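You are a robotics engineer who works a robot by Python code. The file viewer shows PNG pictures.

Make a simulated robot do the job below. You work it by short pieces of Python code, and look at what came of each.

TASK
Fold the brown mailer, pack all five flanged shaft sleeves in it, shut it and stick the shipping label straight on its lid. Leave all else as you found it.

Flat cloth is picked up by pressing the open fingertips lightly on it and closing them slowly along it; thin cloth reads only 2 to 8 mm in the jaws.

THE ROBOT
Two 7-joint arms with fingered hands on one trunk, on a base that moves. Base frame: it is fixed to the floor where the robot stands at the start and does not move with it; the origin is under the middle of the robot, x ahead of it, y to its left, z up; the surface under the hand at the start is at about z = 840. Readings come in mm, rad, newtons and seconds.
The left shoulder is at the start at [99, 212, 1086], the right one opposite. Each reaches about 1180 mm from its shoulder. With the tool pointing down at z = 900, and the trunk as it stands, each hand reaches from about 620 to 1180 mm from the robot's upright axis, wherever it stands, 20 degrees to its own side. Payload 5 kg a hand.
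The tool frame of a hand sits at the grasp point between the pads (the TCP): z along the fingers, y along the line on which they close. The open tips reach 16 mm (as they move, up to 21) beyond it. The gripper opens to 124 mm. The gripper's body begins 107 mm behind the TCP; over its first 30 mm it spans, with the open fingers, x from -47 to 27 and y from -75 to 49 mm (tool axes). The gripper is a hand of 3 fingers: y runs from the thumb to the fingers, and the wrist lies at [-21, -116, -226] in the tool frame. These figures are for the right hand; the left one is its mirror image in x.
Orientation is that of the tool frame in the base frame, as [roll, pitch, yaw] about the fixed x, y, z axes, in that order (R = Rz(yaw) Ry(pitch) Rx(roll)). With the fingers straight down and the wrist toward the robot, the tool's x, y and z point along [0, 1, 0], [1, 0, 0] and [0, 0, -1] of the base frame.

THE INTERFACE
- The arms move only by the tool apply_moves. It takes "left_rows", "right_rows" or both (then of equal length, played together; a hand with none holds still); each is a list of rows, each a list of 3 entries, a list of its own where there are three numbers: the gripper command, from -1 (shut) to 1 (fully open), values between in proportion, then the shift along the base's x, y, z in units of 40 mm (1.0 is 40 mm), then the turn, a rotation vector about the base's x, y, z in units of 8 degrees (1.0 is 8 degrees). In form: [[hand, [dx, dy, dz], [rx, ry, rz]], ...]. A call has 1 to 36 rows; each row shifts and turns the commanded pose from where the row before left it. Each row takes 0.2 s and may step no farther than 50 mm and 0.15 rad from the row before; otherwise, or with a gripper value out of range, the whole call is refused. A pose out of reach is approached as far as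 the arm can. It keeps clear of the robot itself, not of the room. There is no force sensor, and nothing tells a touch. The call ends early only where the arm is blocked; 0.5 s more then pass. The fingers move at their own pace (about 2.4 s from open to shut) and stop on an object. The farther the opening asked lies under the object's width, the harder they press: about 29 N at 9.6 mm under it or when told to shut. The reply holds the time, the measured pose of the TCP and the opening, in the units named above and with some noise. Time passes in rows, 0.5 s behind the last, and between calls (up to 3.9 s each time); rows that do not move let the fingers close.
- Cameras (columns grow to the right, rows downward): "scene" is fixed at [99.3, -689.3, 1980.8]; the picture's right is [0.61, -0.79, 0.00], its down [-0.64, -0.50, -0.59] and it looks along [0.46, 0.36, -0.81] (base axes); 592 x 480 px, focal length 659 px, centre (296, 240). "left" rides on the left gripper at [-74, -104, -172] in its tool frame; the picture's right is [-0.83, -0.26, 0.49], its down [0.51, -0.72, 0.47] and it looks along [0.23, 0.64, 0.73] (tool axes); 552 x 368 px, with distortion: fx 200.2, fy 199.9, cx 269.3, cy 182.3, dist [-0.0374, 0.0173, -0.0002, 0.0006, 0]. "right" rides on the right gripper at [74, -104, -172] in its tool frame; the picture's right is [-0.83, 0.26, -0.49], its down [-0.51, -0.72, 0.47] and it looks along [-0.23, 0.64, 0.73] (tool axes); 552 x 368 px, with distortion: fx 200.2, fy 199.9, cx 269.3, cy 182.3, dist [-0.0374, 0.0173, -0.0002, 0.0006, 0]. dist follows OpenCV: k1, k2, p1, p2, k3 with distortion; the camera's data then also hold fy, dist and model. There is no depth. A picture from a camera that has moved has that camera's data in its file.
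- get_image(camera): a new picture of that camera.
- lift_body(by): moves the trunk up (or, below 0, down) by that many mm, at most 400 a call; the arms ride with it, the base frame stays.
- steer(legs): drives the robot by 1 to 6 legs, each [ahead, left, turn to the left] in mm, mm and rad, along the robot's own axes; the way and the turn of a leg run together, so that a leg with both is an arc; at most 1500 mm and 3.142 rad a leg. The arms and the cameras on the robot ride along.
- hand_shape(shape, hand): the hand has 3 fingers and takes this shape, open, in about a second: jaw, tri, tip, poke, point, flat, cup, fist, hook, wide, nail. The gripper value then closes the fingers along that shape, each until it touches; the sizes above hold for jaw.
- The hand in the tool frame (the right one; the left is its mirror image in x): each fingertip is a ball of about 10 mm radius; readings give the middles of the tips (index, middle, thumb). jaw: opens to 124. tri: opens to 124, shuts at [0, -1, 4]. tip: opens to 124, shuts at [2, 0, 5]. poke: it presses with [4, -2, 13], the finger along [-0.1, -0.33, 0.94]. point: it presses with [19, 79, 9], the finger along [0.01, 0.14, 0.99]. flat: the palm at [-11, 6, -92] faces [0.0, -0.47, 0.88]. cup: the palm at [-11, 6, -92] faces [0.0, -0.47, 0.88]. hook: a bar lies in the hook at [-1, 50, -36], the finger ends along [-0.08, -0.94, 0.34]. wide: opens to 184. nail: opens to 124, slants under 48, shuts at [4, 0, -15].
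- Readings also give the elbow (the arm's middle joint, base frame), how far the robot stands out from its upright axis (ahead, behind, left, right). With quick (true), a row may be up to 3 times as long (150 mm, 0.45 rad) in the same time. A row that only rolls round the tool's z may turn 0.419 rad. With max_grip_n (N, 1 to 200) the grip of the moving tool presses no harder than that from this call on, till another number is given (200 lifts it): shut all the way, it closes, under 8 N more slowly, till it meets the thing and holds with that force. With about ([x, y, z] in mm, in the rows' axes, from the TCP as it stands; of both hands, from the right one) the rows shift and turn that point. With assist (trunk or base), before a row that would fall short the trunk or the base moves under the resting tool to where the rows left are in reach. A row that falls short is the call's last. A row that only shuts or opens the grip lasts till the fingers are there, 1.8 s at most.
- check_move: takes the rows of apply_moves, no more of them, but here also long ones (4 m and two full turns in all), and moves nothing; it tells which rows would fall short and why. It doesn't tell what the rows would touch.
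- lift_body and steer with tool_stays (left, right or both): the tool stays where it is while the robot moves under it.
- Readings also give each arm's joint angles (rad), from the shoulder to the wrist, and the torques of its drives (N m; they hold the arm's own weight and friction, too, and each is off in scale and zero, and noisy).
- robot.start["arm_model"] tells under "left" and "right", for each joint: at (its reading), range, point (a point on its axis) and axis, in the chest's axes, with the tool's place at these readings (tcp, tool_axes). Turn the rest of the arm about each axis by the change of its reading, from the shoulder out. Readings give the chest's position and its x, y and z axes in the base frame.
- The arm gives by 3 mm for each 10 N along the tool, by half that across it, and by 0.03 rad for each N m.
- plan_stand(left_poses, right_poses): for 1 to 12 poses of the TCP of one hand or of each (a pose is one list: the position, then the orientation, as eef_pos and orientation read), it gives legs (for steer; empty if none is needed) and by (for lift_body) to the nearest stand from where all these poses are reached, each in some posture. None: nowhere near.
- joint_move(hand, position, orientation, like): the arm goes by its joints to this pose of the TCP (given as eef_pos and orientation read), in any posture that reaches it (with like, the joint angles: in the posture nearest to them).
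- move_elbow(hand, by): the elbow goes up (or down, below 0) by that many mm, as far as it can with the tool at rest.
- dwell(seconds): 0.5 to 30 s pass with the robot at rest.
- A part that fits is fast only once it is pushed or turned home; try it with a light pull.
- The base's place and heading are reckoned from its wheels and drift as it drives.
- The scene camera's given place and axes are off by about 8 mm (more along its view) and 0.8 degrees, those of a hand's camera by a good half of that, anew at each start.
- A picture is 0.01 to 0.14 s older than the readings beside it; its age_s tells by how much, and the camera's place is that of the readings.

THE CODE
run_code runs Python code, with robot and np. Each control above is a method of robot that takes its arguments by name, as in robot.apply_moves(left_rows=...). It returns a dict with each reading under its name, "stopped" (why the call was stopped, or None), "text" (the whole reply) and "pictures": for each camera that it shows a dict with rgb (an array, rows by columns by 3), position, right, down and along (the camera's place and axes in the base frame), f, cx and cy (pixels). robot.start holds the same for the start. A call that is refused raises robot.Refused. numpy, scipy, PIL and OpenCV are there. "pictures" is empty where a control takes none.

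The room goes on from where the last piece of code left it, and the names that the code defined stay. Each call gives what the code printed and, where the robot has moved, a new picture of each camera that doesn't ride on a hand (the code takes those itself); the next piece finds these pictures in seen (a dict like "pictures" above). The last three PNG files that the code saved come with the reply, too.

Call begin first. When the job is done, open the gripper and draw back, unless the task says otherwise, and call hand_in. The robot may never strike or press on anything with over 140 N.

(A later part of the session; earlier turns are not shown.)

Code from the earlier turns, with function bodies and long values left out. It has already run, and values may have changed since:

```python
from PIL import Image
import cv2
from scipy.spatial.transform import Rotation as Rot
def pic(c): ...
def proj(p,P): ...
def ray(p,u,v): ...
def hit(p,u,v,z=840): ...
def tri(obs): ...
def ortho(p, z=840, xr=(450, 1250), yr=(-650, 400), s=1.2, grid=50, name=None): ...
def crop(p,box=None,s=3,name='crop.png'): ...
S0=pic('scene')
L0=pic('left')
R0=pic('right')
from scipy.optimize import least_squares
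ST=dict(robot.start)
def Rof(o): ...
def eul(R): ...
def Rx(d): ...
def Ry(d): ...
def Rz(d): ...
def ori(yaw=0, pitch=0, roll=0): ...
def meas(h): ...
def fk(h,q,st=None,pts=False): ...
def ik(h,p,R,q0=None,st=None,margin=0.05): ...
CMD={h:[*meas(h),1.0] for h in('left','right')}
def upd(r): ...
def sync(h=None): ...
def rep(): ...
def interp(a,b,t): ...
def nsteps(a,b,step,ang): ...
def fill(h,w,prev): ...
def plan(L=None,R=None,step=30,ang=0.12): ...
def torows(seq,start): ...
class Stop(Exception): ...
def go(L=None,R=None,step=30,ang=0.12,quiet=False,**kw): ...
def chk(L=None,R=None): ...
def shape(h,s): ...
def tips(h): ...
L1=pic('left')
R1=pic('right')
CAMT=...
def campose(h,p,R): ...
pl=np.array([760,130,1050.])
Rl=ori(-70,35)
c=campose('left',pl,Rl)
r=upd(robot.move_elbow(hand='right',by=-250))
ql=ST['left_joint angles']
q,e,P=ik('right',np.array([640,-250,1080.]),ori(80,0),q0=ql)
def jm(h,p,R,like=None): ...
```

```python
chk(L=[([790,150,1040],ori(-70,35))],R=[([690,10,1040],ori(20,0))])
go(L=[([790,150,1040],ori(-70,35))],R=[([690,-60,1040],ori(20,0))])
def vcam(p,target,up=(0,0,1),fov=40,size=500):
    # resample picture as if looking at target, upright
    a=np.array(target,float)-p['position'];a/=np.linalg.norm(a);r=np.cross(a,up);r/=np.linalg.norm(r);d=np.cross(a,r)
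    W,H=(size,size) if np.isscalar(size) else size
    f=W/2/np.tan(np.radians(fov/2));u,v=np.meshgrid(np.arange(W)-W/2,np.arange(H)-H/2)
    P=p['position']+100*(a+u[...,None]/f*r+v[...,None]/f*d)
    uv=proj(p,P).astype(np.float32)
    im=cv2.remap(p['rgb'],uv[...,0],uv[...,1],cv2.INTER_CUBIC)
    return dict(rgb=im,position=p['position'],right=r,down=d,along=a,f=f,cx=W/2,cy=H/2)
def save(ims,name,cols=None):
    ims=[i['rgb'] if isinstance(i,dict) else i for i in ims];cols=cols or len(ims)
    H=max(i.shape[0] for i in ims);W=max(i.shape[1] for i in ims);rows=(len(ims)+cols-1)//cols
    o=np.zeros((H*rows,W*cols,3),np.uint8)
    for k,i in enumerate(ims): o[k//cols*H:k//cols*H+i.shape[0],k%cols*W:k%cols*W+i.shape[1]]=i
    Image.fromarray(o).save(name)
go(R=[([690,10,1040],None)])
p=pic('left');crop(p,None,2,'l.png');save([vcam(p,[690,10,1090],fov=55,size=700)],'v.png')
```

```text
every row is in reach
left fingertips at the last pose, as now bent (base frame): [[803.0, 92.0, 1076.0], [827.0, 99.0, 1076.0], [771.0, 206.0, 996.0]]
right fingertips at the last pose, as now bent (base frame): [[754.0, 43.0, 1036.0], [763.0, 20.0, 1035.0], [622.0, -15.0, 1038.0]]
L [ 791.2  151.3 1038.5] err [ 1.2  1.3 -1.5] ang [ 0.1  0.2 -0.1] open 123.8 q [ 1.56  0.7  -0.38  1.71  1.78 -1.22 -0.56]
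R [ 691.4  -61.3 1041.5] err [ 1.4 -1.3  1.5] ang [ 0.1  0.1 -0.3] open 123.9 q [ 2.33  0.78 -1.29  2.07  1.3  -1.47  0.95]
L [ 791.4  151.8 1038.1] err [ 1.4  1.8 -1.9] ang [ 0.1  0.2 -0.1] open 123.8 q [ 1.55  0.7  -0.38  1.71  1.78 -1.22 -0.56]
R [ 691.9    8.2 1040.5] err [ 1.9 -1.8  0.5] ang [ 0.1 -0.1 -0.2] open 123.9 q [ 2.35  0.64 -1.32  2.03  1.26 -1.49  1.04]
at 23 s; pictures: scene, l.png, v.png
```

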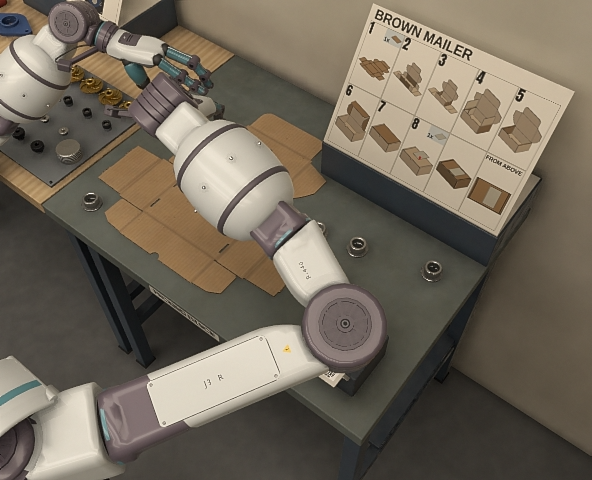

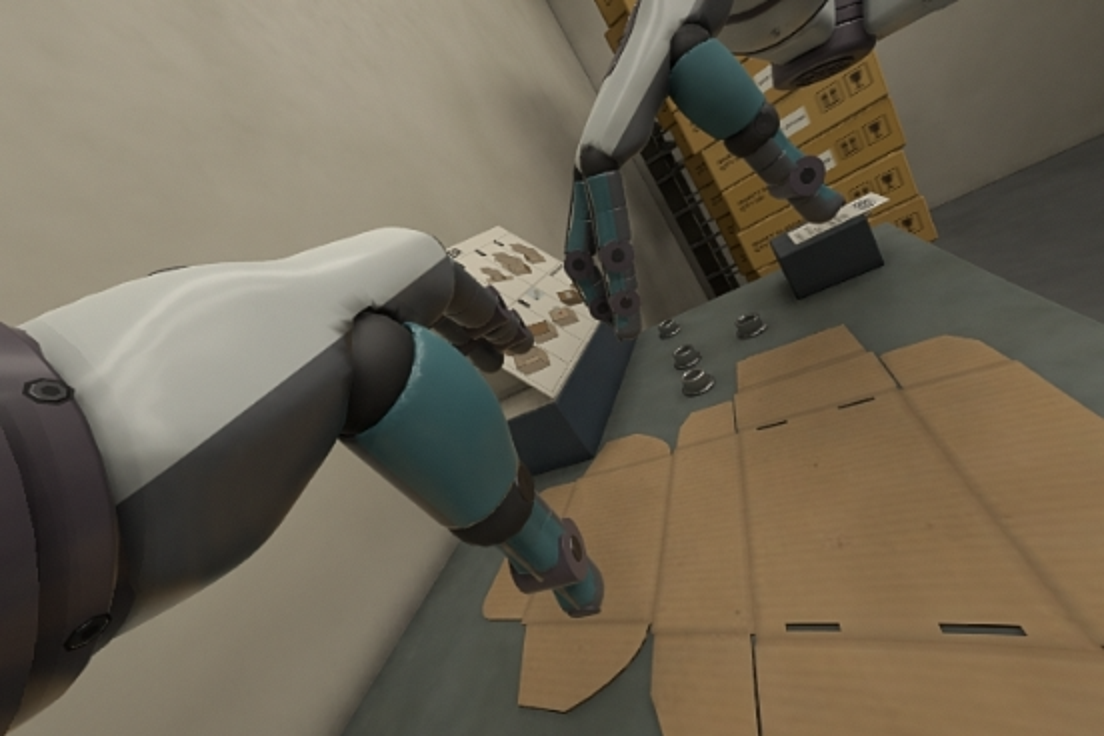

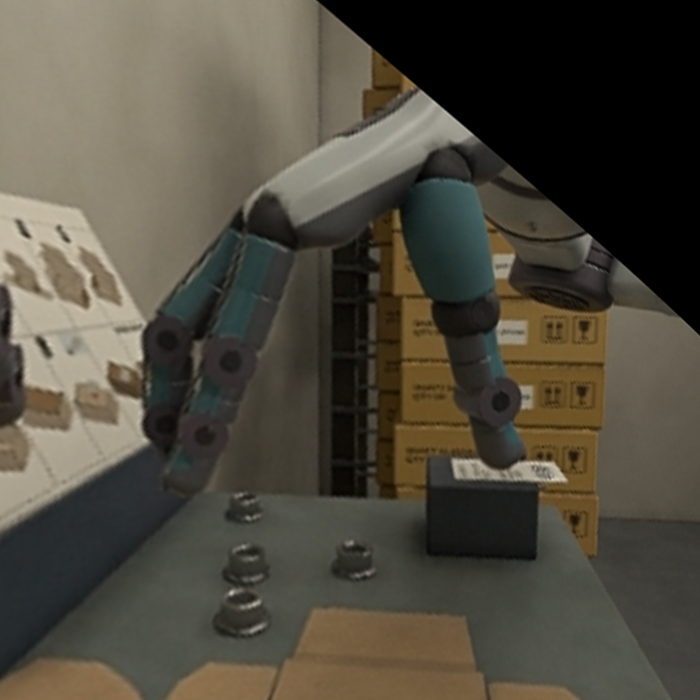

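```python
go(R=[([680,10,1010],ori(10,0))],quiet=True)
def grip(h,g,n=1,**kw):
    w=[(None,None,g)]*n
    return go(**{h[0].upper():w},quiet=True,**kw)
def gv(mm): return float(np.clip(mm/62-1,-1,1))
HS={};ims=[]
def snap(tag):
    p=pic('left');t=tips('right');v=vcam(p,[680,10,1055],fov=45,size=400)
    im=v['rgb'].copy()
    for u in proj(v,t): cv2.circle(im,(int(u[0]),int(u[1])),2,(255,0,0),-1)
    cv2.putText(im,tag,(5,20),0,0.6,(255,255,0),2);ims.append(im);HS[tag]=(p,dict(ST));print(tag,ST['right_opening'],ST['right_fingertips'])
grip('right',-1,3);snap('jaw shut')
shape('right','nail');snap('nail open')
for mm in(60,45,30,15,0):
    grip('right',gv(mm),3);snap('nail %d'%mm)
shape('right','poke');snap('poke');grip('right',-1,3);snap('poke shut')
shape('right','point');snap('point')
shape('right','tip');grip('right',gv(45),3);snap('tip45');grip('right',-1,3);snap('tip shut')
save(ims,'shapes.png',4)
```

```text
jaw shut 0.0 [[8.1, 5.2, 5.2], [-14.4, 2.0, 2.7], [-0.5, -6.3, 1.9]]
right nail 113.6 [[2.1, 66.9, 5.7], [-13.4, -6.3, -54.1], [0.0, -67.3, 3.8]]
nail open 113.6 [[2.1, 66.9, 5.7], [-13.4, -6.3, -54.1], [0.0, -67.3, 3.8]]
nail 60 60.1 [[1.1, 39.3, -5.5], [-12.4, -4.7, -57.2], [0.9, -41.3, -5.2]]
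nail 45 44.6 [[3.2, 32.5, -13.7], [-12.4, -4.7, -57.2], [2.1, -34.2, -15.0]]
nail 30 30.2 [[4.6, 25.4, -14.2], [-12.7, -4.4, -56.4], [2.6, -26.8, -16.6]]
nail 15 15.5 [[5.3, 16.5, -14.5], [-13.4, -3.9, -56.9], [3.4, -18.9, -16.8]]
nail 0 0.0 [[7.2, 5.1, -14.2], [-12.8, -4.7, -62.6], [2.3, -6.1, -18.7]]
right poke 0.0 [[4.3, 7.7, 5.9], [-12.9, -3.6, -54.0], [16.1, -0.6, -44.4]]
poke 0.0 [[4.3, 7.7, 5.9], [-12.9, -3.6, -54.0], [16.1, -0.6, -44.4]]
poke shut 0.0 [[5.3, 2.2, 3.7], [-13.1, -3.4, -56.5], [8.5, -3.9, -49.3]]
right point 0.0 [[19.2, 76.0, 1.9], [-14.2, -7.8, -65.7], [25.2, 39.0, -33.3]]
point 0.0 [[19.2, 76.0, 1.9], [-14.2, -7.8, -65.7], [25.2, 39.0, -33.3]]
right tip 108.7 [[2.2, 70.5, 3.4], [-11.8, -3.8, -56.7], [2.0, -66.8, 4.3]]
tip45 44.5 [[0.5, 32.2, 5.2], [-11.8, -3.8, -56.7], [0.0, -32.5, 3.3]]
tip shut 0.0 [[3.6, 5.1, 4.8], [-12.7, -4.8, -63.5], [-1.3, -9.5, 4.5]]
at 47 s; pictures: scene, shapes.png
```

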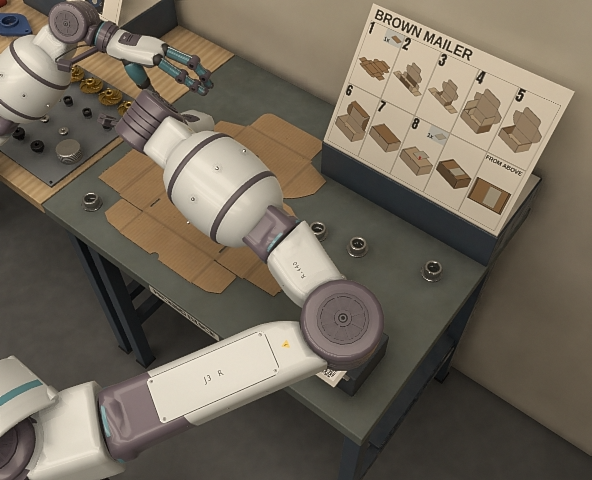

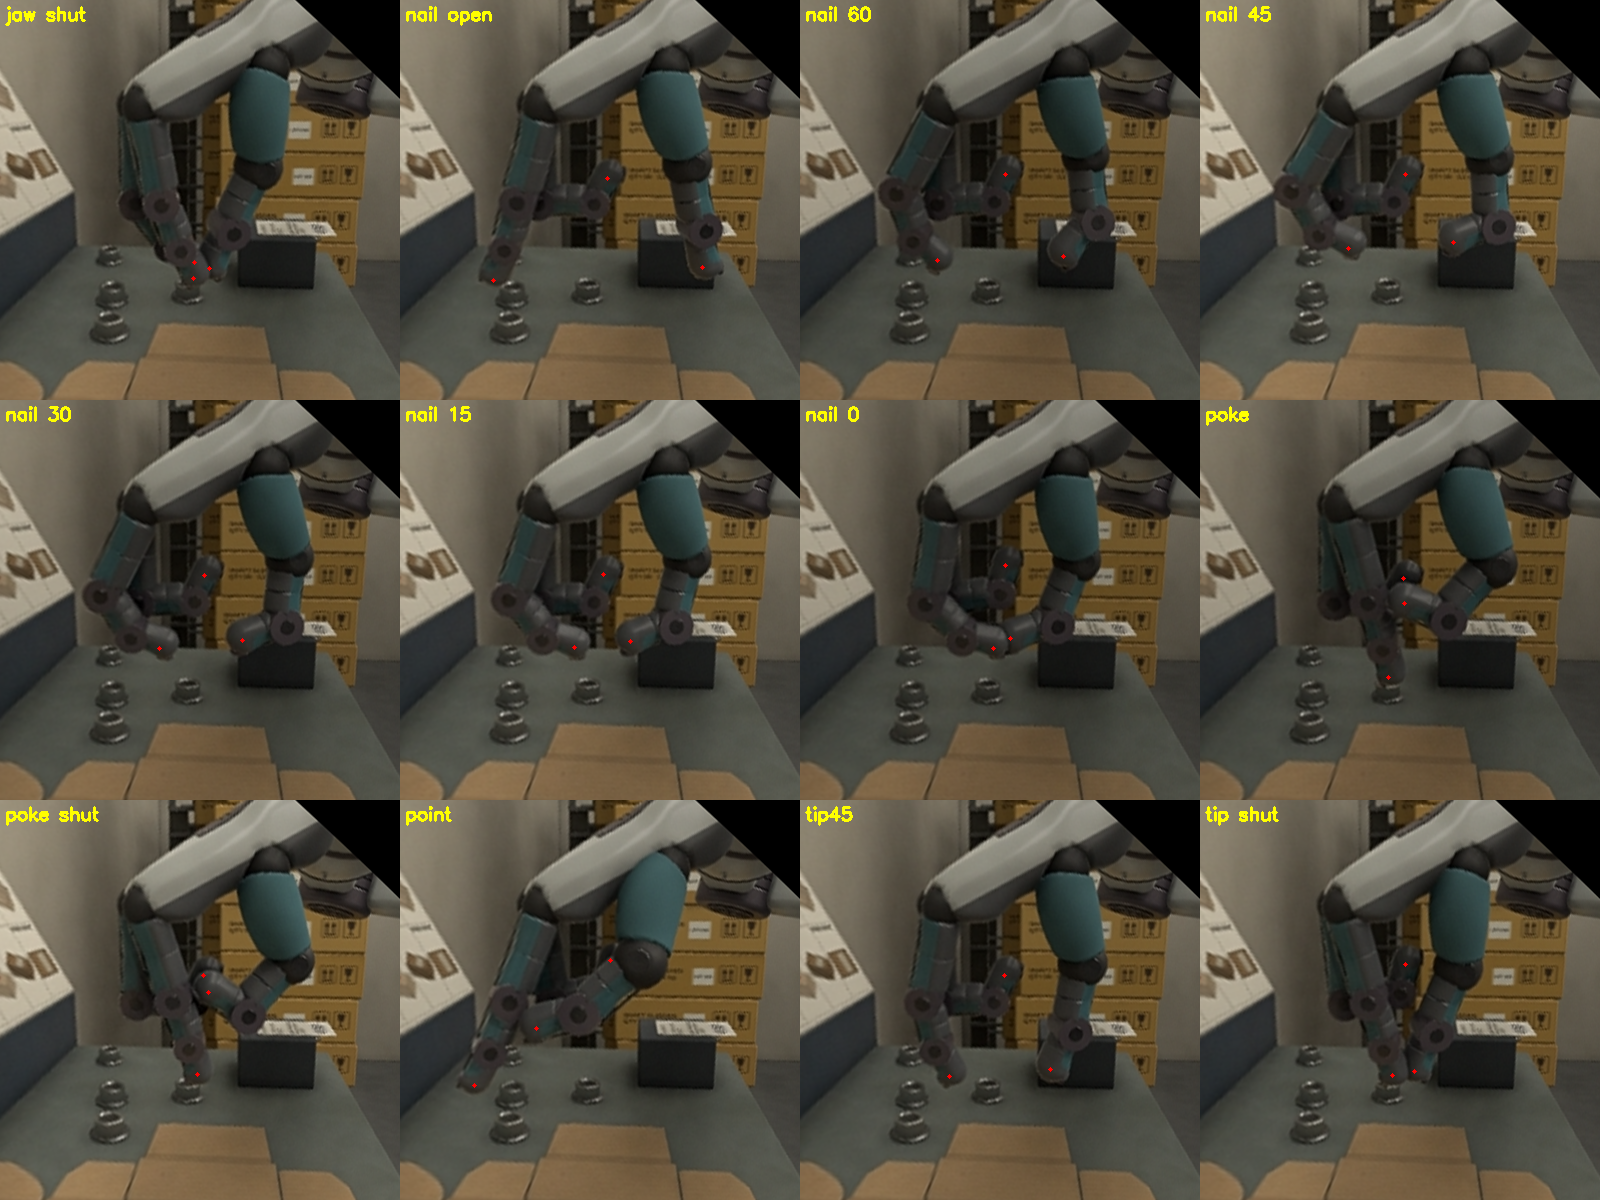

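```python
shape('right','poke')
go(R=[([680,-150,1030],ori(45,0))],quiet=True)
shape('left','poke')
VL=[];VR=[]
poses=[([760,190,1000],-90,10),([720,130,930],-90,0),([780,120,960],-45,-5),([760,120,1000],-15,-15),([860,150,980],-60,0)]
go(R=[([680,-330,1060],ori(60,0))],quiet=True)
for p,y,t in poses:
    go(L=[(p,ori(y,t))],quiet=True);robot.dwell(seconds=0.5);VL.append(pic('left'))
go(L=[([700,330,1060],ori(-60,0))],quiet=True)
S1=pic('scene')
for p,y,t in poses:
    p=[p[0]-20,40-p[1],p[2]+20]
    go(R=[(p,ori(-y,t))],quiet=True);robot.dwell(seconds=0.5);VR.append(pic('right'))
go(R=[([680,-330,1060],ori(60,0))])
save(VL+[S1['rgb'][:368,:552]],'vl.png',3);save(VR,'vr.png',3)
```

```text
right poke 0.0 [[5.2, -2.8, 3.5], [-12.9, -4.5, -50.4], [22.4, 2.9, -43.9]]
left poke 0.1 [[-3.1, 9.2, 6.5], [13.1, -4.2, -55.2], [-13.9, -2.9, -45.1]]
L [ 699.3  332.8 1057.8] err [-0.7  2.8 -2.2] ang [0.2 0.2 0.1] open 0.1 q [ 1.84  1.05 -0.63  1.77  1.76 -1.61 -0.35]
R [ 680.8 -330.2 1059.7] err [ 0.8 -0.2 -0.3] ang [ 0.3 -0.4 -0.3] open 0.0 q [ 2.22  1.22 -1.16  1.82  1.94 -1.38 -0.39]
at 84 s; pictures: scene, vl.png, vr.png
```

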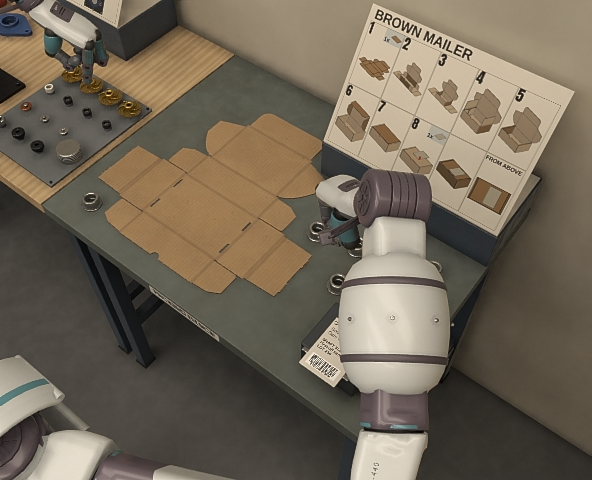

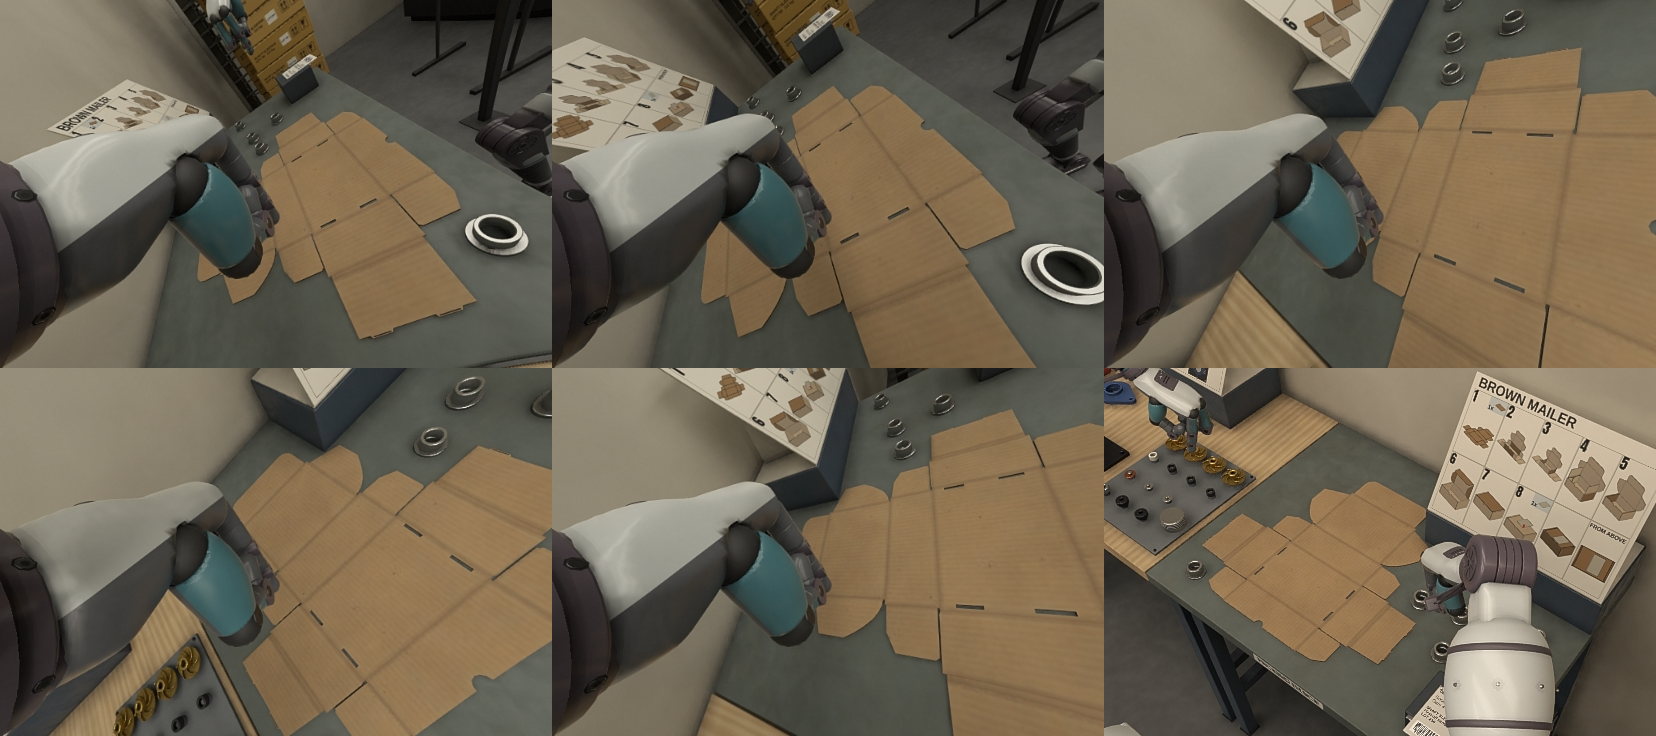

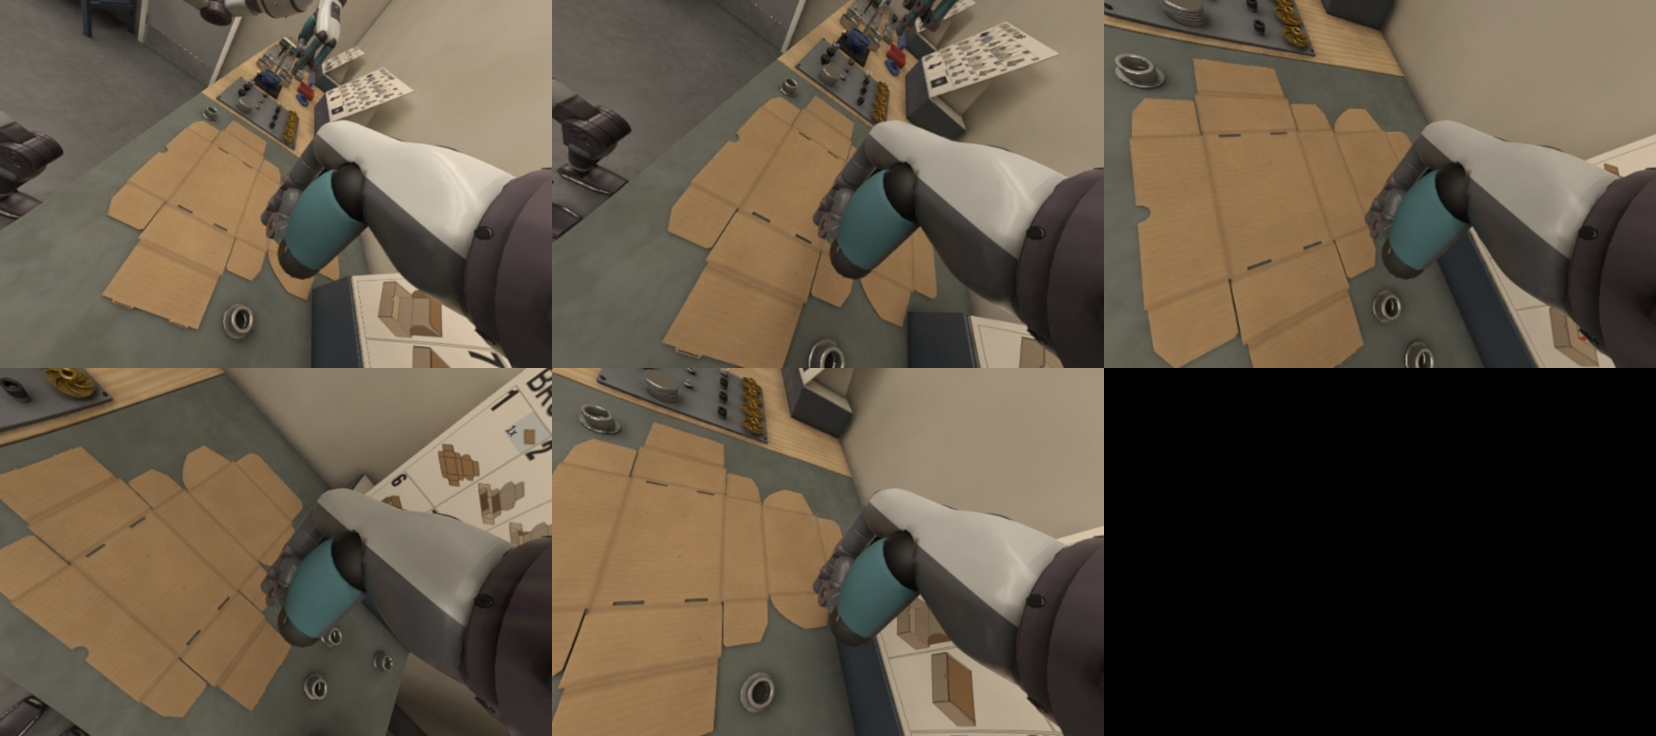

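```python
ortho(VL[0],842,(520,1060),(-260,320),2.2,20,'a.png')
ortho(VL[3],842,(520,1060),(-260,320),2.2,20,'b.png')
crop(VL[0],(330,250,490,350),8,'c.png')
```

```text
at 84 s; pictures: a.png, b.png, c.png
```

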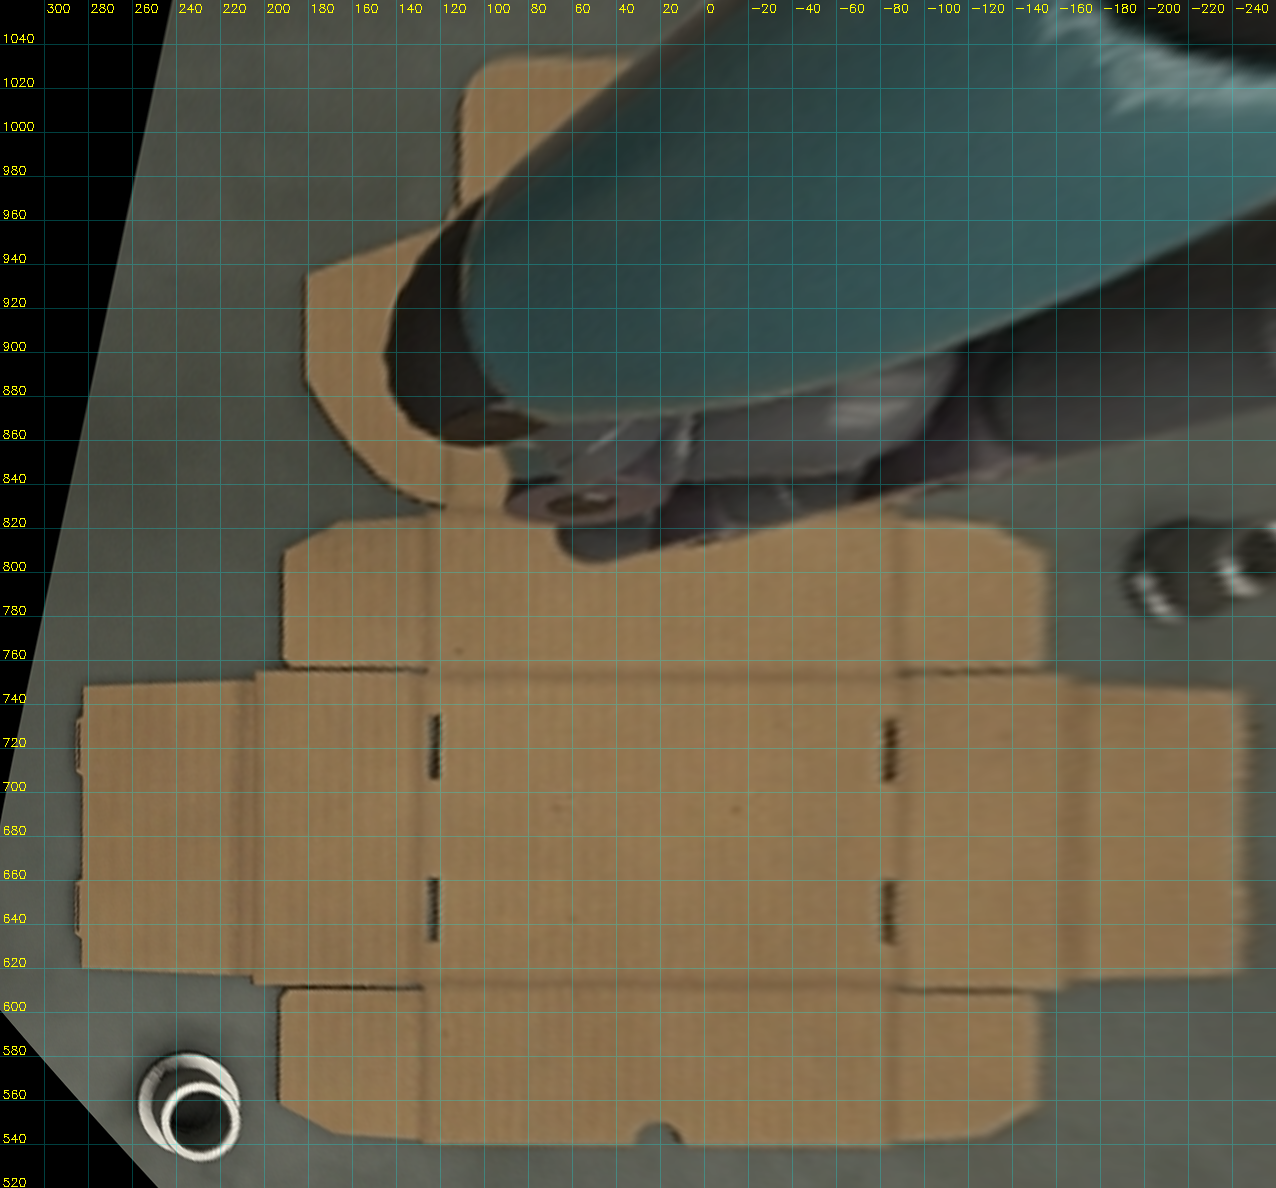

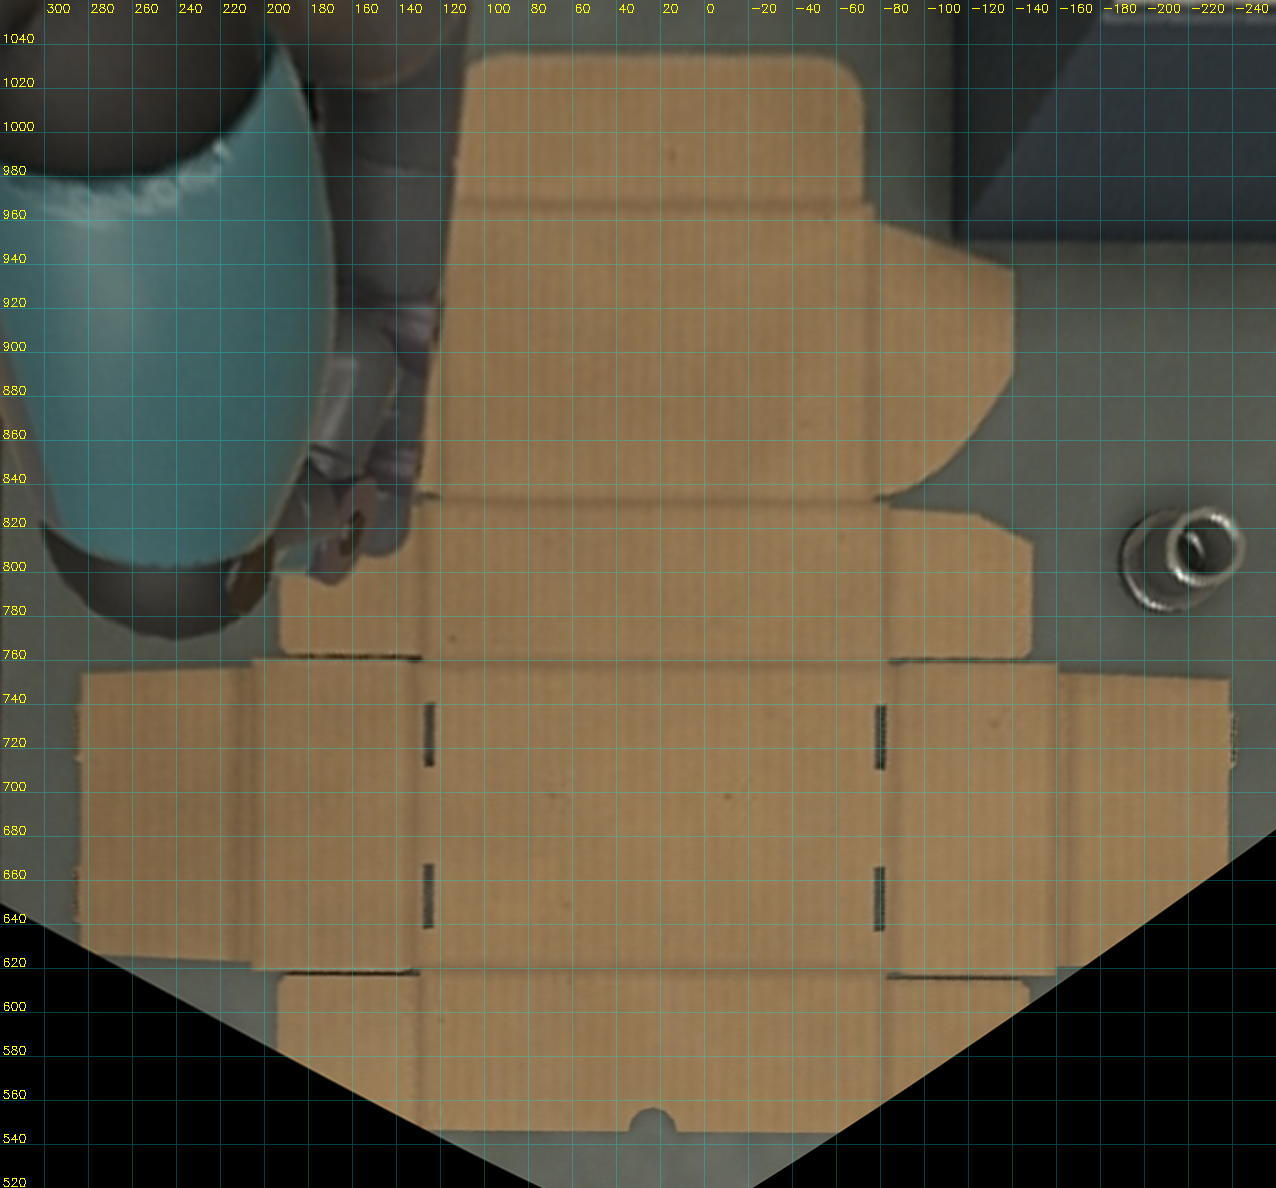

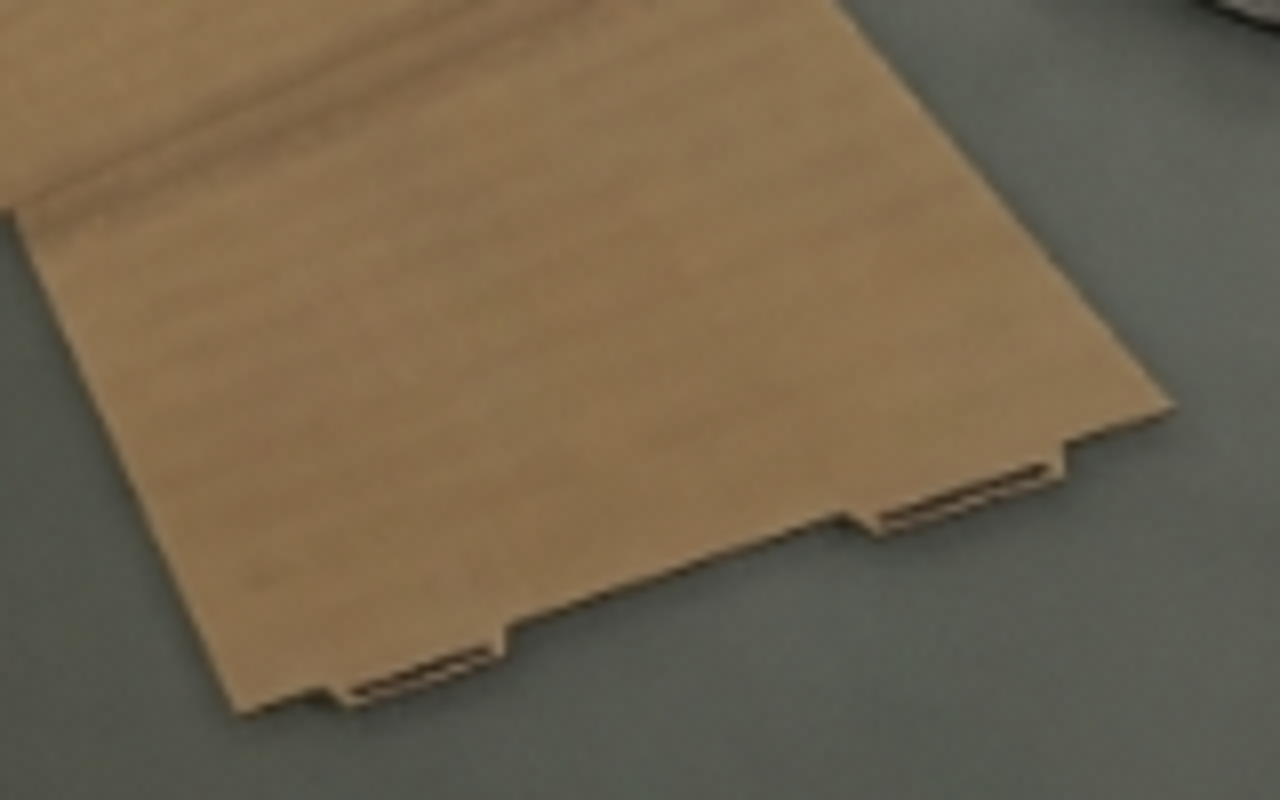

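```python
from scipy.ndimage import map_coordinates
D0=dict(fw=142.5,ear=170.5,inn=260.5,inu=65.2,tuck=347,tv=95.5,wing=164,sl=102.5)
keys=list(D0)
def segs(D):
    S=[((-D['fw'],20),(-D['fw'],100),(-1,0)),((-D['fw'],-20),(-D['fw'],-100),(-1,0)),((D['tuck'],-70),(D['tuck'],70),(1,0))]
    for s in(1,-1):
        S+=[((-122,s*D['ear']),(-80,s*D['ear']),(0,s)),((80,s*D['ear']),(120,s*D['ear']),(0,s)),
            ((-17,s*D['inn']),(17,s*D['inn']),(0,s)),
            ((D['inu']+1,s*198),(D['inu']-1,s*253),(1,0)),((-D['inu']-1,s*198),(-D['inu']+1,s*253),(-1,0)),
            ((287,s*D['tv']),(322,s*D['tv']),(0,s)),((208,s*D['wing']),(243,s*D['wing']),(0,s))]
    P=[];N=[]
    for a,b,n in S:
        for t in np.linspace(0,1,6): P.append(np.array(a)*(1-t)+np.array(b)*t);N.append(n)
    return np.array(P,float),np.array(N,float)
def corr(p,x):
    A=np.array([p['right'],p['down'],p['along']]).T
    U,_,Vt=np.linalg.svd(A);A=U@Vt
    B=A@Rot.from_rotvec(np.radians(x[3:6])).as_matrix();q=dict(p)
    q['position']=p['position']+A@x[:3];q['right'],q['down'],q['along']=B.T;return q
def b2w(b,P):
    c,s=np.cos(np.radians(b[2])),np.sin(np.radians(b[2]));P=np.atleast_2d(P)
    return np.c_[b[0]+c*P[:,0]-s*P[:,1],b[1]+s*P[:,0]+c*P[:,1],np.full(len(P),b[3])+(P[:,2] if P.shape[1]>2 else 0)]
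views=[(p,0) for p in VL+[L0,L1]]+[(p,1) for p in VR+[R0,R1]]+[(S0,2),(S1,2)]
def unpack(x): return x[:18].reshape(3,6),x[18:22],dict(zip(keys,x[22:22+len(keys)])),x[22+len(keys):].reshape(-1,6)
x=np.r_[np.zeros(18),688,24,0,842,[D0[k] for k in keys],np.zeros(6*len(views))]
def findedges(x,rng):
    C,b,D,E=unpack(x);P,N=segs(D);obs=[]
    for vi,(p,c) in enumerate(views):
        q=corr(p,C[c]+E[vi]);im=p['rgb'].astype(float);br=im[...,0]-im[...,2];ts=np.arange(-rng,rng+.01,0.25);o=[]
        for i in range(len(P)):
            uv=proj(q,b2w(b,P[i]+ts[:,None]*N[i]))
            if uv.min()<2 or uv[:,0].max()>im.shape[1]-3 or uv[:,1].max()>im.shape[0]-3:continue
            v=map_coordinates(br,[uv[:,1],uv[:,0]],order=1);g=map_coordinates(im[...,0],[uv[:,1],uv[:,0]],order=1)
            hi,lo=v[:6].mean(),v[-6:].mean()
            if hi<45 or lo>25 or lo<0 or hi-lo<35 or not(55<g[-3:].mean()<115):continue
            m=(g[:6].mean()+g[-6:].mean())/2;k=np.where((g[:-1]>=m)&(g[1:]<m))[0]
            if len(k)!=1:continue
            k=k[0];f=(g[k]-m)/(g[k]-g[k+1]);o.append((i,*(uv[k]*(1-f)+uv[k+1]*f)))
        obs.append(np.array(o))
    return obs
def res(x,obs):
    C,b,D,E=unpack(x);P,N=segs(D);r=[]
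    for vi,((p,c),o) in enumerate(zip(views,obs)):
        if len(o)==0:continue
        q=corr(p,C[c]+E[vi]);i=o[:,0].astype(int);T=np.c_[-N[i,1],N[i,0]]
        a=proj(q,b2w(b,P[i]));t=proj(q,b2w(b,P[i]+T))-a;t/=np.linalg.norm(t,axis=1)[:,None]
        d=o[:,1:]-a;r.append((d[:,0]*t[:,1]-d[:,1]*t[:,0])/0.5)
    sg=np.array([[3,3,3,.4,.4,.4]]*2+[[6,6,10,.6,.6,.6]])
    r.append((C/sg).ravel());r.append([(b[3]-842)/5]);r.append(np.array([D[k]-D0[k] for k in keys])/3)
    r.append((E/np.array([[.5,.5,.5,.12,.12,.12] if c<2 else [.01]*6 for p,c in views])).ravel())
    return np.concatenate(r)
for rng in(22,10,7):
    obs=findedges(x,rng);s=least_squares(res,x,args=(obs,),loss='soft_l1',max_nfev=15);x=s.x
    C,b,D,E=unpack(x);print([len(o) for o in obs],np.sqrt(np.mean(s.fun**2)));print(C,b,{k:round(v,1) for k,v in D.items()})
print(E.round(2))
```

```text
[85, 73, 53, 52, 57, 47, 70, 60, 63, 54, 73, 61, 41, 48, 87, 83] 2.158613829470502
[[-0.128  0.194  0.115 -0.397 -0.218 -0.254]
 [ 0.153  0.307 -0.635 -0.865 -0.155 -0.295]
 [ 0.031  0.008 -0.026  0.269  0.38  -0.212]] [687.594  24.649   0.104 841.731] {'fw': np.float64(142.3), 'ear': np.float64(170.2), 'inn': np.float64(260.2), 'inu': np.float64(64.9), 'tuck': np.float64(347.0), 'tv': np.float64(95.2), 'wing': np.float64(163.4), 'sl': np.float64(102.5)}
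[86, 77, 54, 69, 60, 48, 70, 62, 63, 70, 79, 61, 42, 50, 100, 95] 0.6527126900154792
[[-0.079  1.51   0.926 -0.517 -0.154 -0.449]
 [ 1.202  1.101 -3.144 -0.642 -0.209 -0.525]
 [ 0.09  -0.    -0.016  0.341  0.369 -0.286]] [686.848  26.198   0.295 841.008] {'fw': np.float64(141.8), 'ear': np.float64(169.9), 'inn': np.float64(259.5), 'inu': np.float64(64.7), 'tuck': np.float64(346.8), 'tv': np.float64(93.2), 'wing': np.float64(161.3), 'sl': np.float64(102.5)}
[76, 75, 54, 72, 59, 48, 67, 66, 67, 72, 81, 62, 44, 55, 101, 96] 0.3274085618784319
[[-0.565  4.781  0.452 -0.062  0.113 -0.335]
 [-0.337  0.12  -5.258 -0.651 -0.081 -0.168]
 [ 5.071 -1.997 10.876  0.242 -0.018  0.141]] [684.693  27.614  -0.082 844.397] {'fw': np.float64(141.2), 'ear': np.float64(169.1), 'inn': np.float64(258.2), 'inu': np.float64(64.3), 'tuck': np.float64(342.1), 'tv': np.float64(91.9), 'wing': np.float64(160.2), 'sl': np.float64(102.5)}
[[ 0.17 -0.23  0.08 -0.03  0.05 -0.04]
 [-0.15 -1.03 -0.01  0.08 -0.05 -0.01]
 [-0.09 -0.39  0.18  0.07  0.01 -0.05]
 [-0.22  0.93 -0.49 -0.13 -0.11  0.1 ]
 [-0.27 -0.36  0.11  0.1  -0.06 -0.1 ]
 [ 0.16  0.04  0.1  -0.1   0.12  0.04]
 [ 0.22  0.19 -0.18 -0.02  0.05  0.03]
 [-0.15  0.23 -0.1  -0.03  0.09 -0.07]
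 [ 0.12 -0.91  0.16  0.07  0.1  -0.05]
 [-0.27  0.05 -0.23  0.02 -0.1   0.05]
 [ 0.24  0.03  0.4  -0.02 -0.13  0.01]
 [ 0.08 -0.29  0.67  0.13  0.04 -0.04]
 [-0.1   0.04 -0.23 -0.08 -0.23  0.  ]
 [ 0.31  0.39  0.73 -0.12  0.07  0.09]
 [-0.    0.   -0.    0.   -0.   -0.  ]
 [ 0.    0.   -0.   -0.    0.    0.  ]]
at 84 s; pictures: none, as the robot has not moved
```

```python
def force(h,tau0):
    pos,Rt,P,A=fk(h,ST[h+'_joint angles'],pts=True)
    J=np.cross(A,pos-P)/1000
    d=np.array(ST[h+'_joint torques'])-tau0
    w=np.array([.3,.3,.5,.6,1,1,1.])
    return -np.linalg.lstsq(J*w[:,None],d*w,rcond=None)[0]
def probe(h,d,n,stop=None,show=True):
    tau0=np.array(ST[h+'_joint torques']);out=[]
    for i in range(n):
        go(**{h[0].upper():[(CMD[h][0]+np.array(d),)]},quiet=True)
        p,R=meas(h);F=force(h,tau0);t=tips(h)
        if show: print('cmd',CMD[h][0].round(1),'err',(p-CMD[h][0]).round(1),'F',F.round(1),'tip',t[0].round(1),t[2].round(1),ST[h+'_fingertips'][0])
        if stop and stop(p,F,t):break
go(L=[([690,60,950],ori(-70,0)),([690,60,870],None)])
go(L=[([690,60,865],None)],step=3)
probe('left',(0,0,-1.5),9,stop=lambda p,F,t:F[2]>8)
```

```text
L [691.   62.7 869.1] err [ 1.   2.7 -0.9] ang [ 0.2 -0.2  0.1] open 0.1 q [ 1.67  0.72 -0.86  1.96  1.42 -1.38 -0.17]
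R [ 681.1 -329.7 1059.9] err [ 1.1  0.3 -0.1] ang [ 0.2 -0.2 -0.2] open 0.0 q [ 2.22  1.22 -1.16  1.82  1.94 -1.38 -0.39]
L [691.1  61.9 862.9] err [ 1.1  1.9 -2.1] ang [ 0.2 -0.2  0.1] open 0.1 q [ 1.67  0.73 -0.88  1.96  1.41 -1.36 -0.18]
R [ 681.  -329.7 1059.9] err [ 1.   0.3 -0.1] ang [ 0.2 -0.2 -0.2] open 0.0 q [ 2.22  1.22 -1.16  1.82  1.94 -1.38 -0.39]
cmd [690.   60.  863.5] err [-0.4  1.7 -1.5] F [ 0.1 -0.8 -1. ] tip [686.2  58.6 857.3] [680.2  62.7 912.7] [-4.3, 1.7, 4.7]
cmd [690.  60. 862.] err [1.3 2.3 0.3] F [ 0.2 -0.3 -0.1] tip [687.9  59.2 857.6] [681.9  63.3 913. ] [-4.3, 1.7, 4.7]
cmd [690.   60.  860.5] err [-0.6  0.7 -2.4] F [ 0.3 -0.4 -0.6] tip [686.   57.6 853.4] [680.   61.7 908.8] [-4.3, 1.7, 4.7]
cmd [690.  60. 859.] err [-0.6  0.7 -1.4] F [ 0.4 -0.7  0.3] tip [686.   57.6 852.9] [680.   61.8 908.3] [-4.3, 1.7, 4.7]
cmd [690.   60.  857.5] err [1.3 0.8 1.2] F [ 1.5 -2.1  2.9] tip [687.9  57.7 854. ] [681.9  62.  909.4] [-4.3, 1.7, 4.7]
cmd [690.  60. 856.] err [1.1 2.1 1.6] F [ 1.4 -2.2  3.6] tip [685.3  61.6 854.4] [681.7  63.3 908.3] [-5.6, -1.5, 3.2]
cmd [690.   60.  854.5] err [-0.3  2.5  2. ] F [-0.2  0.5  4.7] tip [683.9  62.  853.3] [680.1  64.2 906.7] [-5.6, -1.5, 3.2]
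cmd [690.  60. 853.] err [-0.7  3.   3.6] F [0.1 1.  7. ] tip [683.5  62.5 853.4] [679.7  64.7 906.8] [-5.6, -1.5, 3.2]
cmd [690.   60.  851.5] err [-0.4  2.4  5.4] F [ 0.4  0.2 10.4] tip [683.8  61.9 853.7] [680.4  63.3 907. ] [-5.6, -1.5, 3.2]
at 93 s; pictures: scene
```

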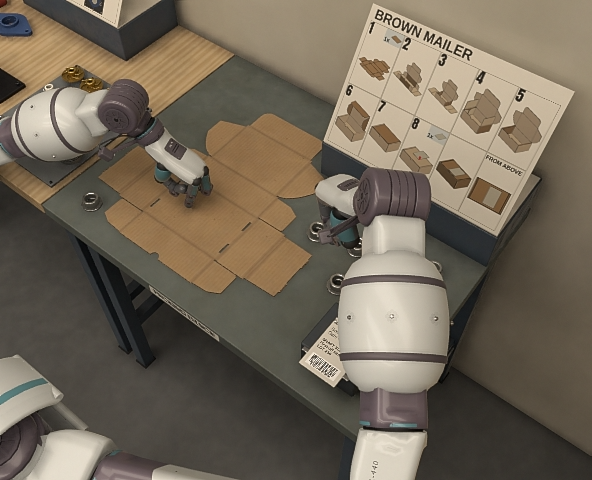

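```python
CC={'left':C[0].copy(),'right':C[1].copy(),'scene':C[2].copy()}
def pic(c): return corr(robot.get_image(camera=c)['pictures'][c],CC[c])
def at(P,R,pt): return np.array(P,float)-R@np.array(pt,float)
def ft(h,i): return np.array(ST[h+'_fingertips'][i])
go(L=[([690,60,875],)],quiet=True)
Rl=ori(-80,0)
go(L=[(at([682,95,870],Rl,ft('left',0)),Rl)],quiet=True)
shape('right','nail');grip('right',gv(45),3);print(ST['right_fingertips'])
for y in(0,15,30):
    Rr=ori(y,5);chk(R=[(at([600,-100,950],Rr,ft('right',2)),Rr),(at([522,-15,855],Rr,ft('right',2)),Rr)])
```

```text
right nail 112.8 [[1.5, 62.0, 6.5], [-12.9, -3.9, -57.1], [0.9, -68.0, 2.9]]
[[2.6, 32.9, -15.3], [-12.9, -3.9, -57.1], [3.6, -32.8, -17.7]]
every row is in reach
right fingertips at the last pose, as now bent (base frame): [[589.0, -16.0, 858.0], [548.0, -32.0, 897.0], [523.0, -16.0, 854.0]]
every row is in reach
right fingertips at the last pose, as now bent (base frame): [[587.0, 1.0, 858.0], [552.0, -25.0, 897.0], [523.0, -16.0, 854.0]]
every row is in reach
right fingertips at the last pose, as now bent (base frame): [[580.0, 17.0, 858.0], [553.0, -17.0, 897.0], [523.0, -16.0, 854.0]]
at 97 s; pictures: scene
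```

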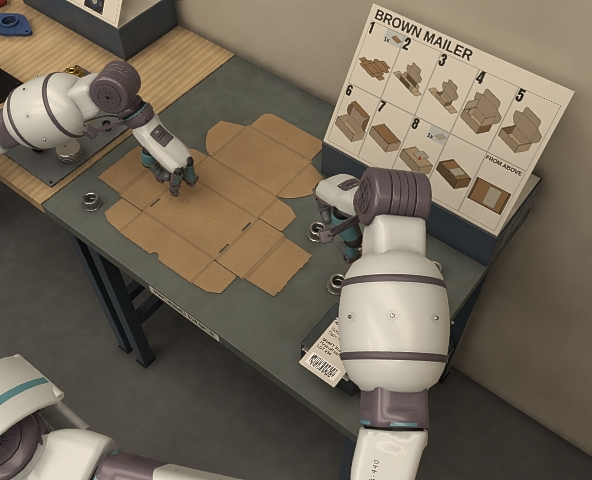

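```python
def hold(h='left',press=4.5,surf=853.5,i=0):
    # lower tip i to 'surf' minus press
    t=CMD[h][0]+CMD[h][1]@ft(h,i)
    K=h[0].upper()
    go(**{K:[(CMD[h][0]+[0,0,surf+5-t[2]],)]},step=10,quiet=True)
    tau0=np.array(ST[h+'_joint torques'])
    go(**{K:[(CMD[h][0]+[0,0,-5-press],)]},step=2.5,quiet=True)
    print('hold F',force(h,tau0).round(1),tips(h)[i].round(1),ST[h+'_fingertips'][i]);return tau0
hold('left',7)
Rr=ori(10,6)
go(R=[(at([600,-150,980],ori(30,0),ft('right',2)),ori(30,0)),(at([524,-15,900],Rr,ft('right',2)),Rr),(at([524,-15,865],Rr,ft('right',2)),Rr)])
go(R=[(at([524,-15,860],Rr,ft('right',2)),Rr)],step=3,quiet=True)
TAU=np.array(ST['right_joint torques'])
probe('right',(0,0,-1.5),8,stop=lambda p,F,t:F[2]>2.5)
print(ST['right_fingertips'],ST['right_elbow'])
a=pic('left');b=pic('right')
save([vcam(a,[550,-15,860],fov=30,size=600),vcam(b,[550,-15,850],fov=50,size=600)],'v.png')
```

```text
hold F [ 3.1 -1.9 13.6] [681.3  99.5 853.5] [-4.7, -0.3, 3.9]
L [685.7 100.4 857.7] err [0.2 2.2 7.4] ang [-0.1 -0.1 -0.3] open 0.1 q [ 1.64  0.77 -0.84  1.92  1.56 -1.39 -0.43]
R [558.9 -12.7 851. ] err [ 0.3 -0.1  0.2] ang [ 0.1 -0.   0.3] open 45.2 q [ 2.04  0.71 -1.49  2.49  0.73 -1.64  1.53]
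cmd [558.4 -10.5 844.8] err [ 0.6 -0.9  0.3] F [ 0.8 -0.2  0.6] tip [589.1  -3.3 863.8] [524.6 -16.1 858.7] [2.6, 32.9, -15.3]
cmd [558.4 -10.5 843.3] err [ 0.3 -1.3  1. ] F [ 1.4  0.2 -0.4] tip [588.8  -3.7 863. ] [524.4 -16.5 857.9] [2.6, 32.9, -15.3]
cmd [558.4 -10.5 841.8] err [ 1.  -0.1 -0. ] F [ 1.8 -0.  -0.5] tip [589.5  -2.5 860.5] [525.1 -15.3 855.4] [2.6, 32.9, -15.3]
cmd [558.4 -10.5 840.3] err [ 1.2 -0.3  1.6] F [ 1.8 -0.  -0.9] tip [589.7  -2.7 860.6] [525.3 -15.5 855.5] [2.6, 32.9, -15.3]
cmd [558.4 -10.5 838.8] err [1.8 0.9 1. ] F [ 1.9  0.4 -0.5] tip [590.3  -1.5 858.5] [525.9 -14.3 853.4] [2.6, 32.9, -15.3]
cmd [558.4 -10.5 837.3] err [1.9 1.1 2.1] F [ 3.1  1.  -1.6] tip [590.4  -1.3 858.1] [526.  -14.1 853. ] [2.6, 32.9, -15.3]
cmd [558.4 -10.5 835.8] err [0.4 0.3 1.5] F [2.5 0.7 0.2] tip [589.   -2.1 856. ] [524.5 -14.9 851. ] [2.6, 32.9, -15.3]
cmd [558.4 -10.5 834.3] err [ 0.6 -0.   2.7] F [ 0.8 -0.9  4.7] tip [589.2  -2.4 855.6] [524.5 -13.5 850.1] [2.6, 32.9, -15.3]
[[2.6, 32.9, -15.3], [-12.9, -3.9, -57.1], [3.2, -33.0, -16.5]] [483.7, -495.2, 1020.5]
at 111 s; pictures: scene, v.png
```

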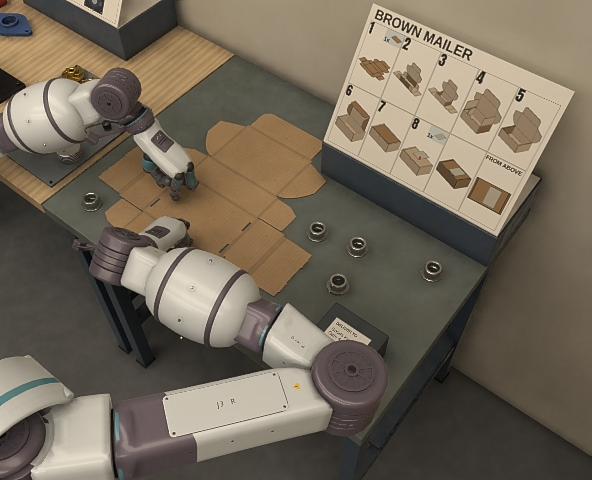

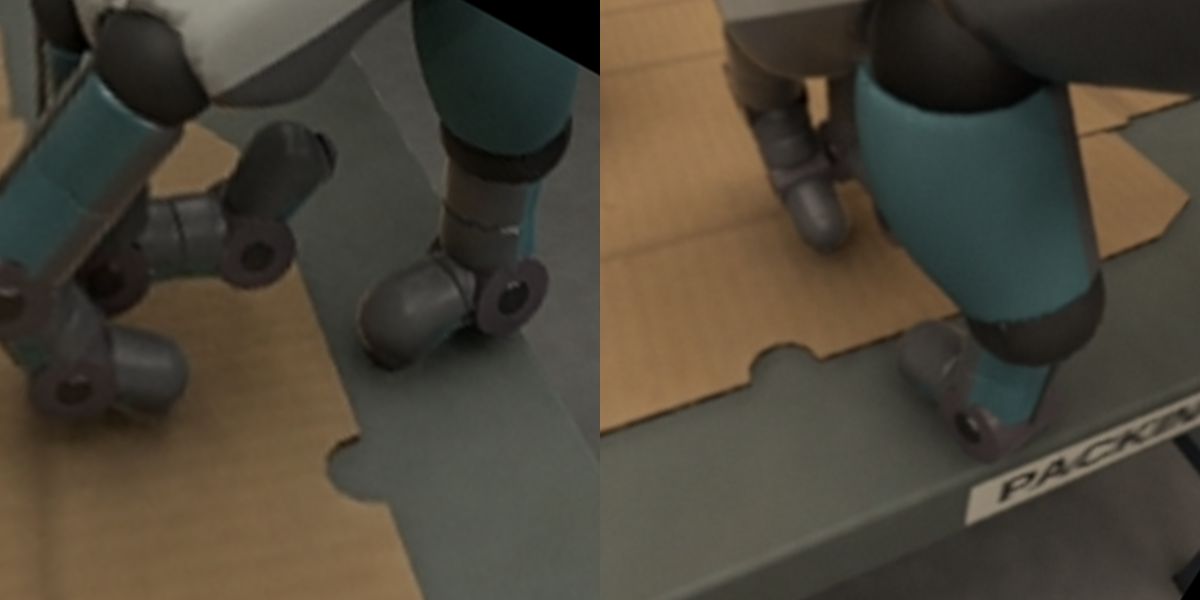

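```python
ims=[]
go(R=[(CMD['right'][0]+[6,0,0.5],)],step=3,quiet=True)
for k in range(6):
    go(R=[(CMD['right'][0]+[3,0,0],)],quiet=True)
    print(CMD['right'][0].round(1),force('right',TAU).round(1),tips('right')[2].round(1),ST['right_fingertips'][2])
    ims.append(vcam(pic('left'),[545,-15,850],fov=16,size=450))
save(ims,'v.png',3)
```

```text
[567.4 -10.5 834.8] [0.2 1.2 2.7] [531.9 -13.8 849.2] [2.6, -33.2, -15.9]
[570.4 -10.5 834.8] [-3.   0.7  4.9] [534.  -14.  850.3] [3.0, -34.1, -16.0]
[573.4 -10.5 834.8] [-7.6  0.3  4.2] [534.7 -13.4 851. ] [2.3, -34.7, -15.9]
[576.4 -10.5 834.8] [-9.  -0.9  5.8] [538.1 -14.3 850.2] [2.0, -33.7, -15.9]
[579.4 -10.5 834.8] [-14.2  -2.    3.3] [538.5 -14.4 849.5] [2.8, -34.1, -15.9]
[582.4 -10.5 834.8] [-19.8  -2.8   4.7] [537.4 -13.9 850.8] [3.6, -35.8, -16.2]
at 116 s; pictures: scene, v.png
```

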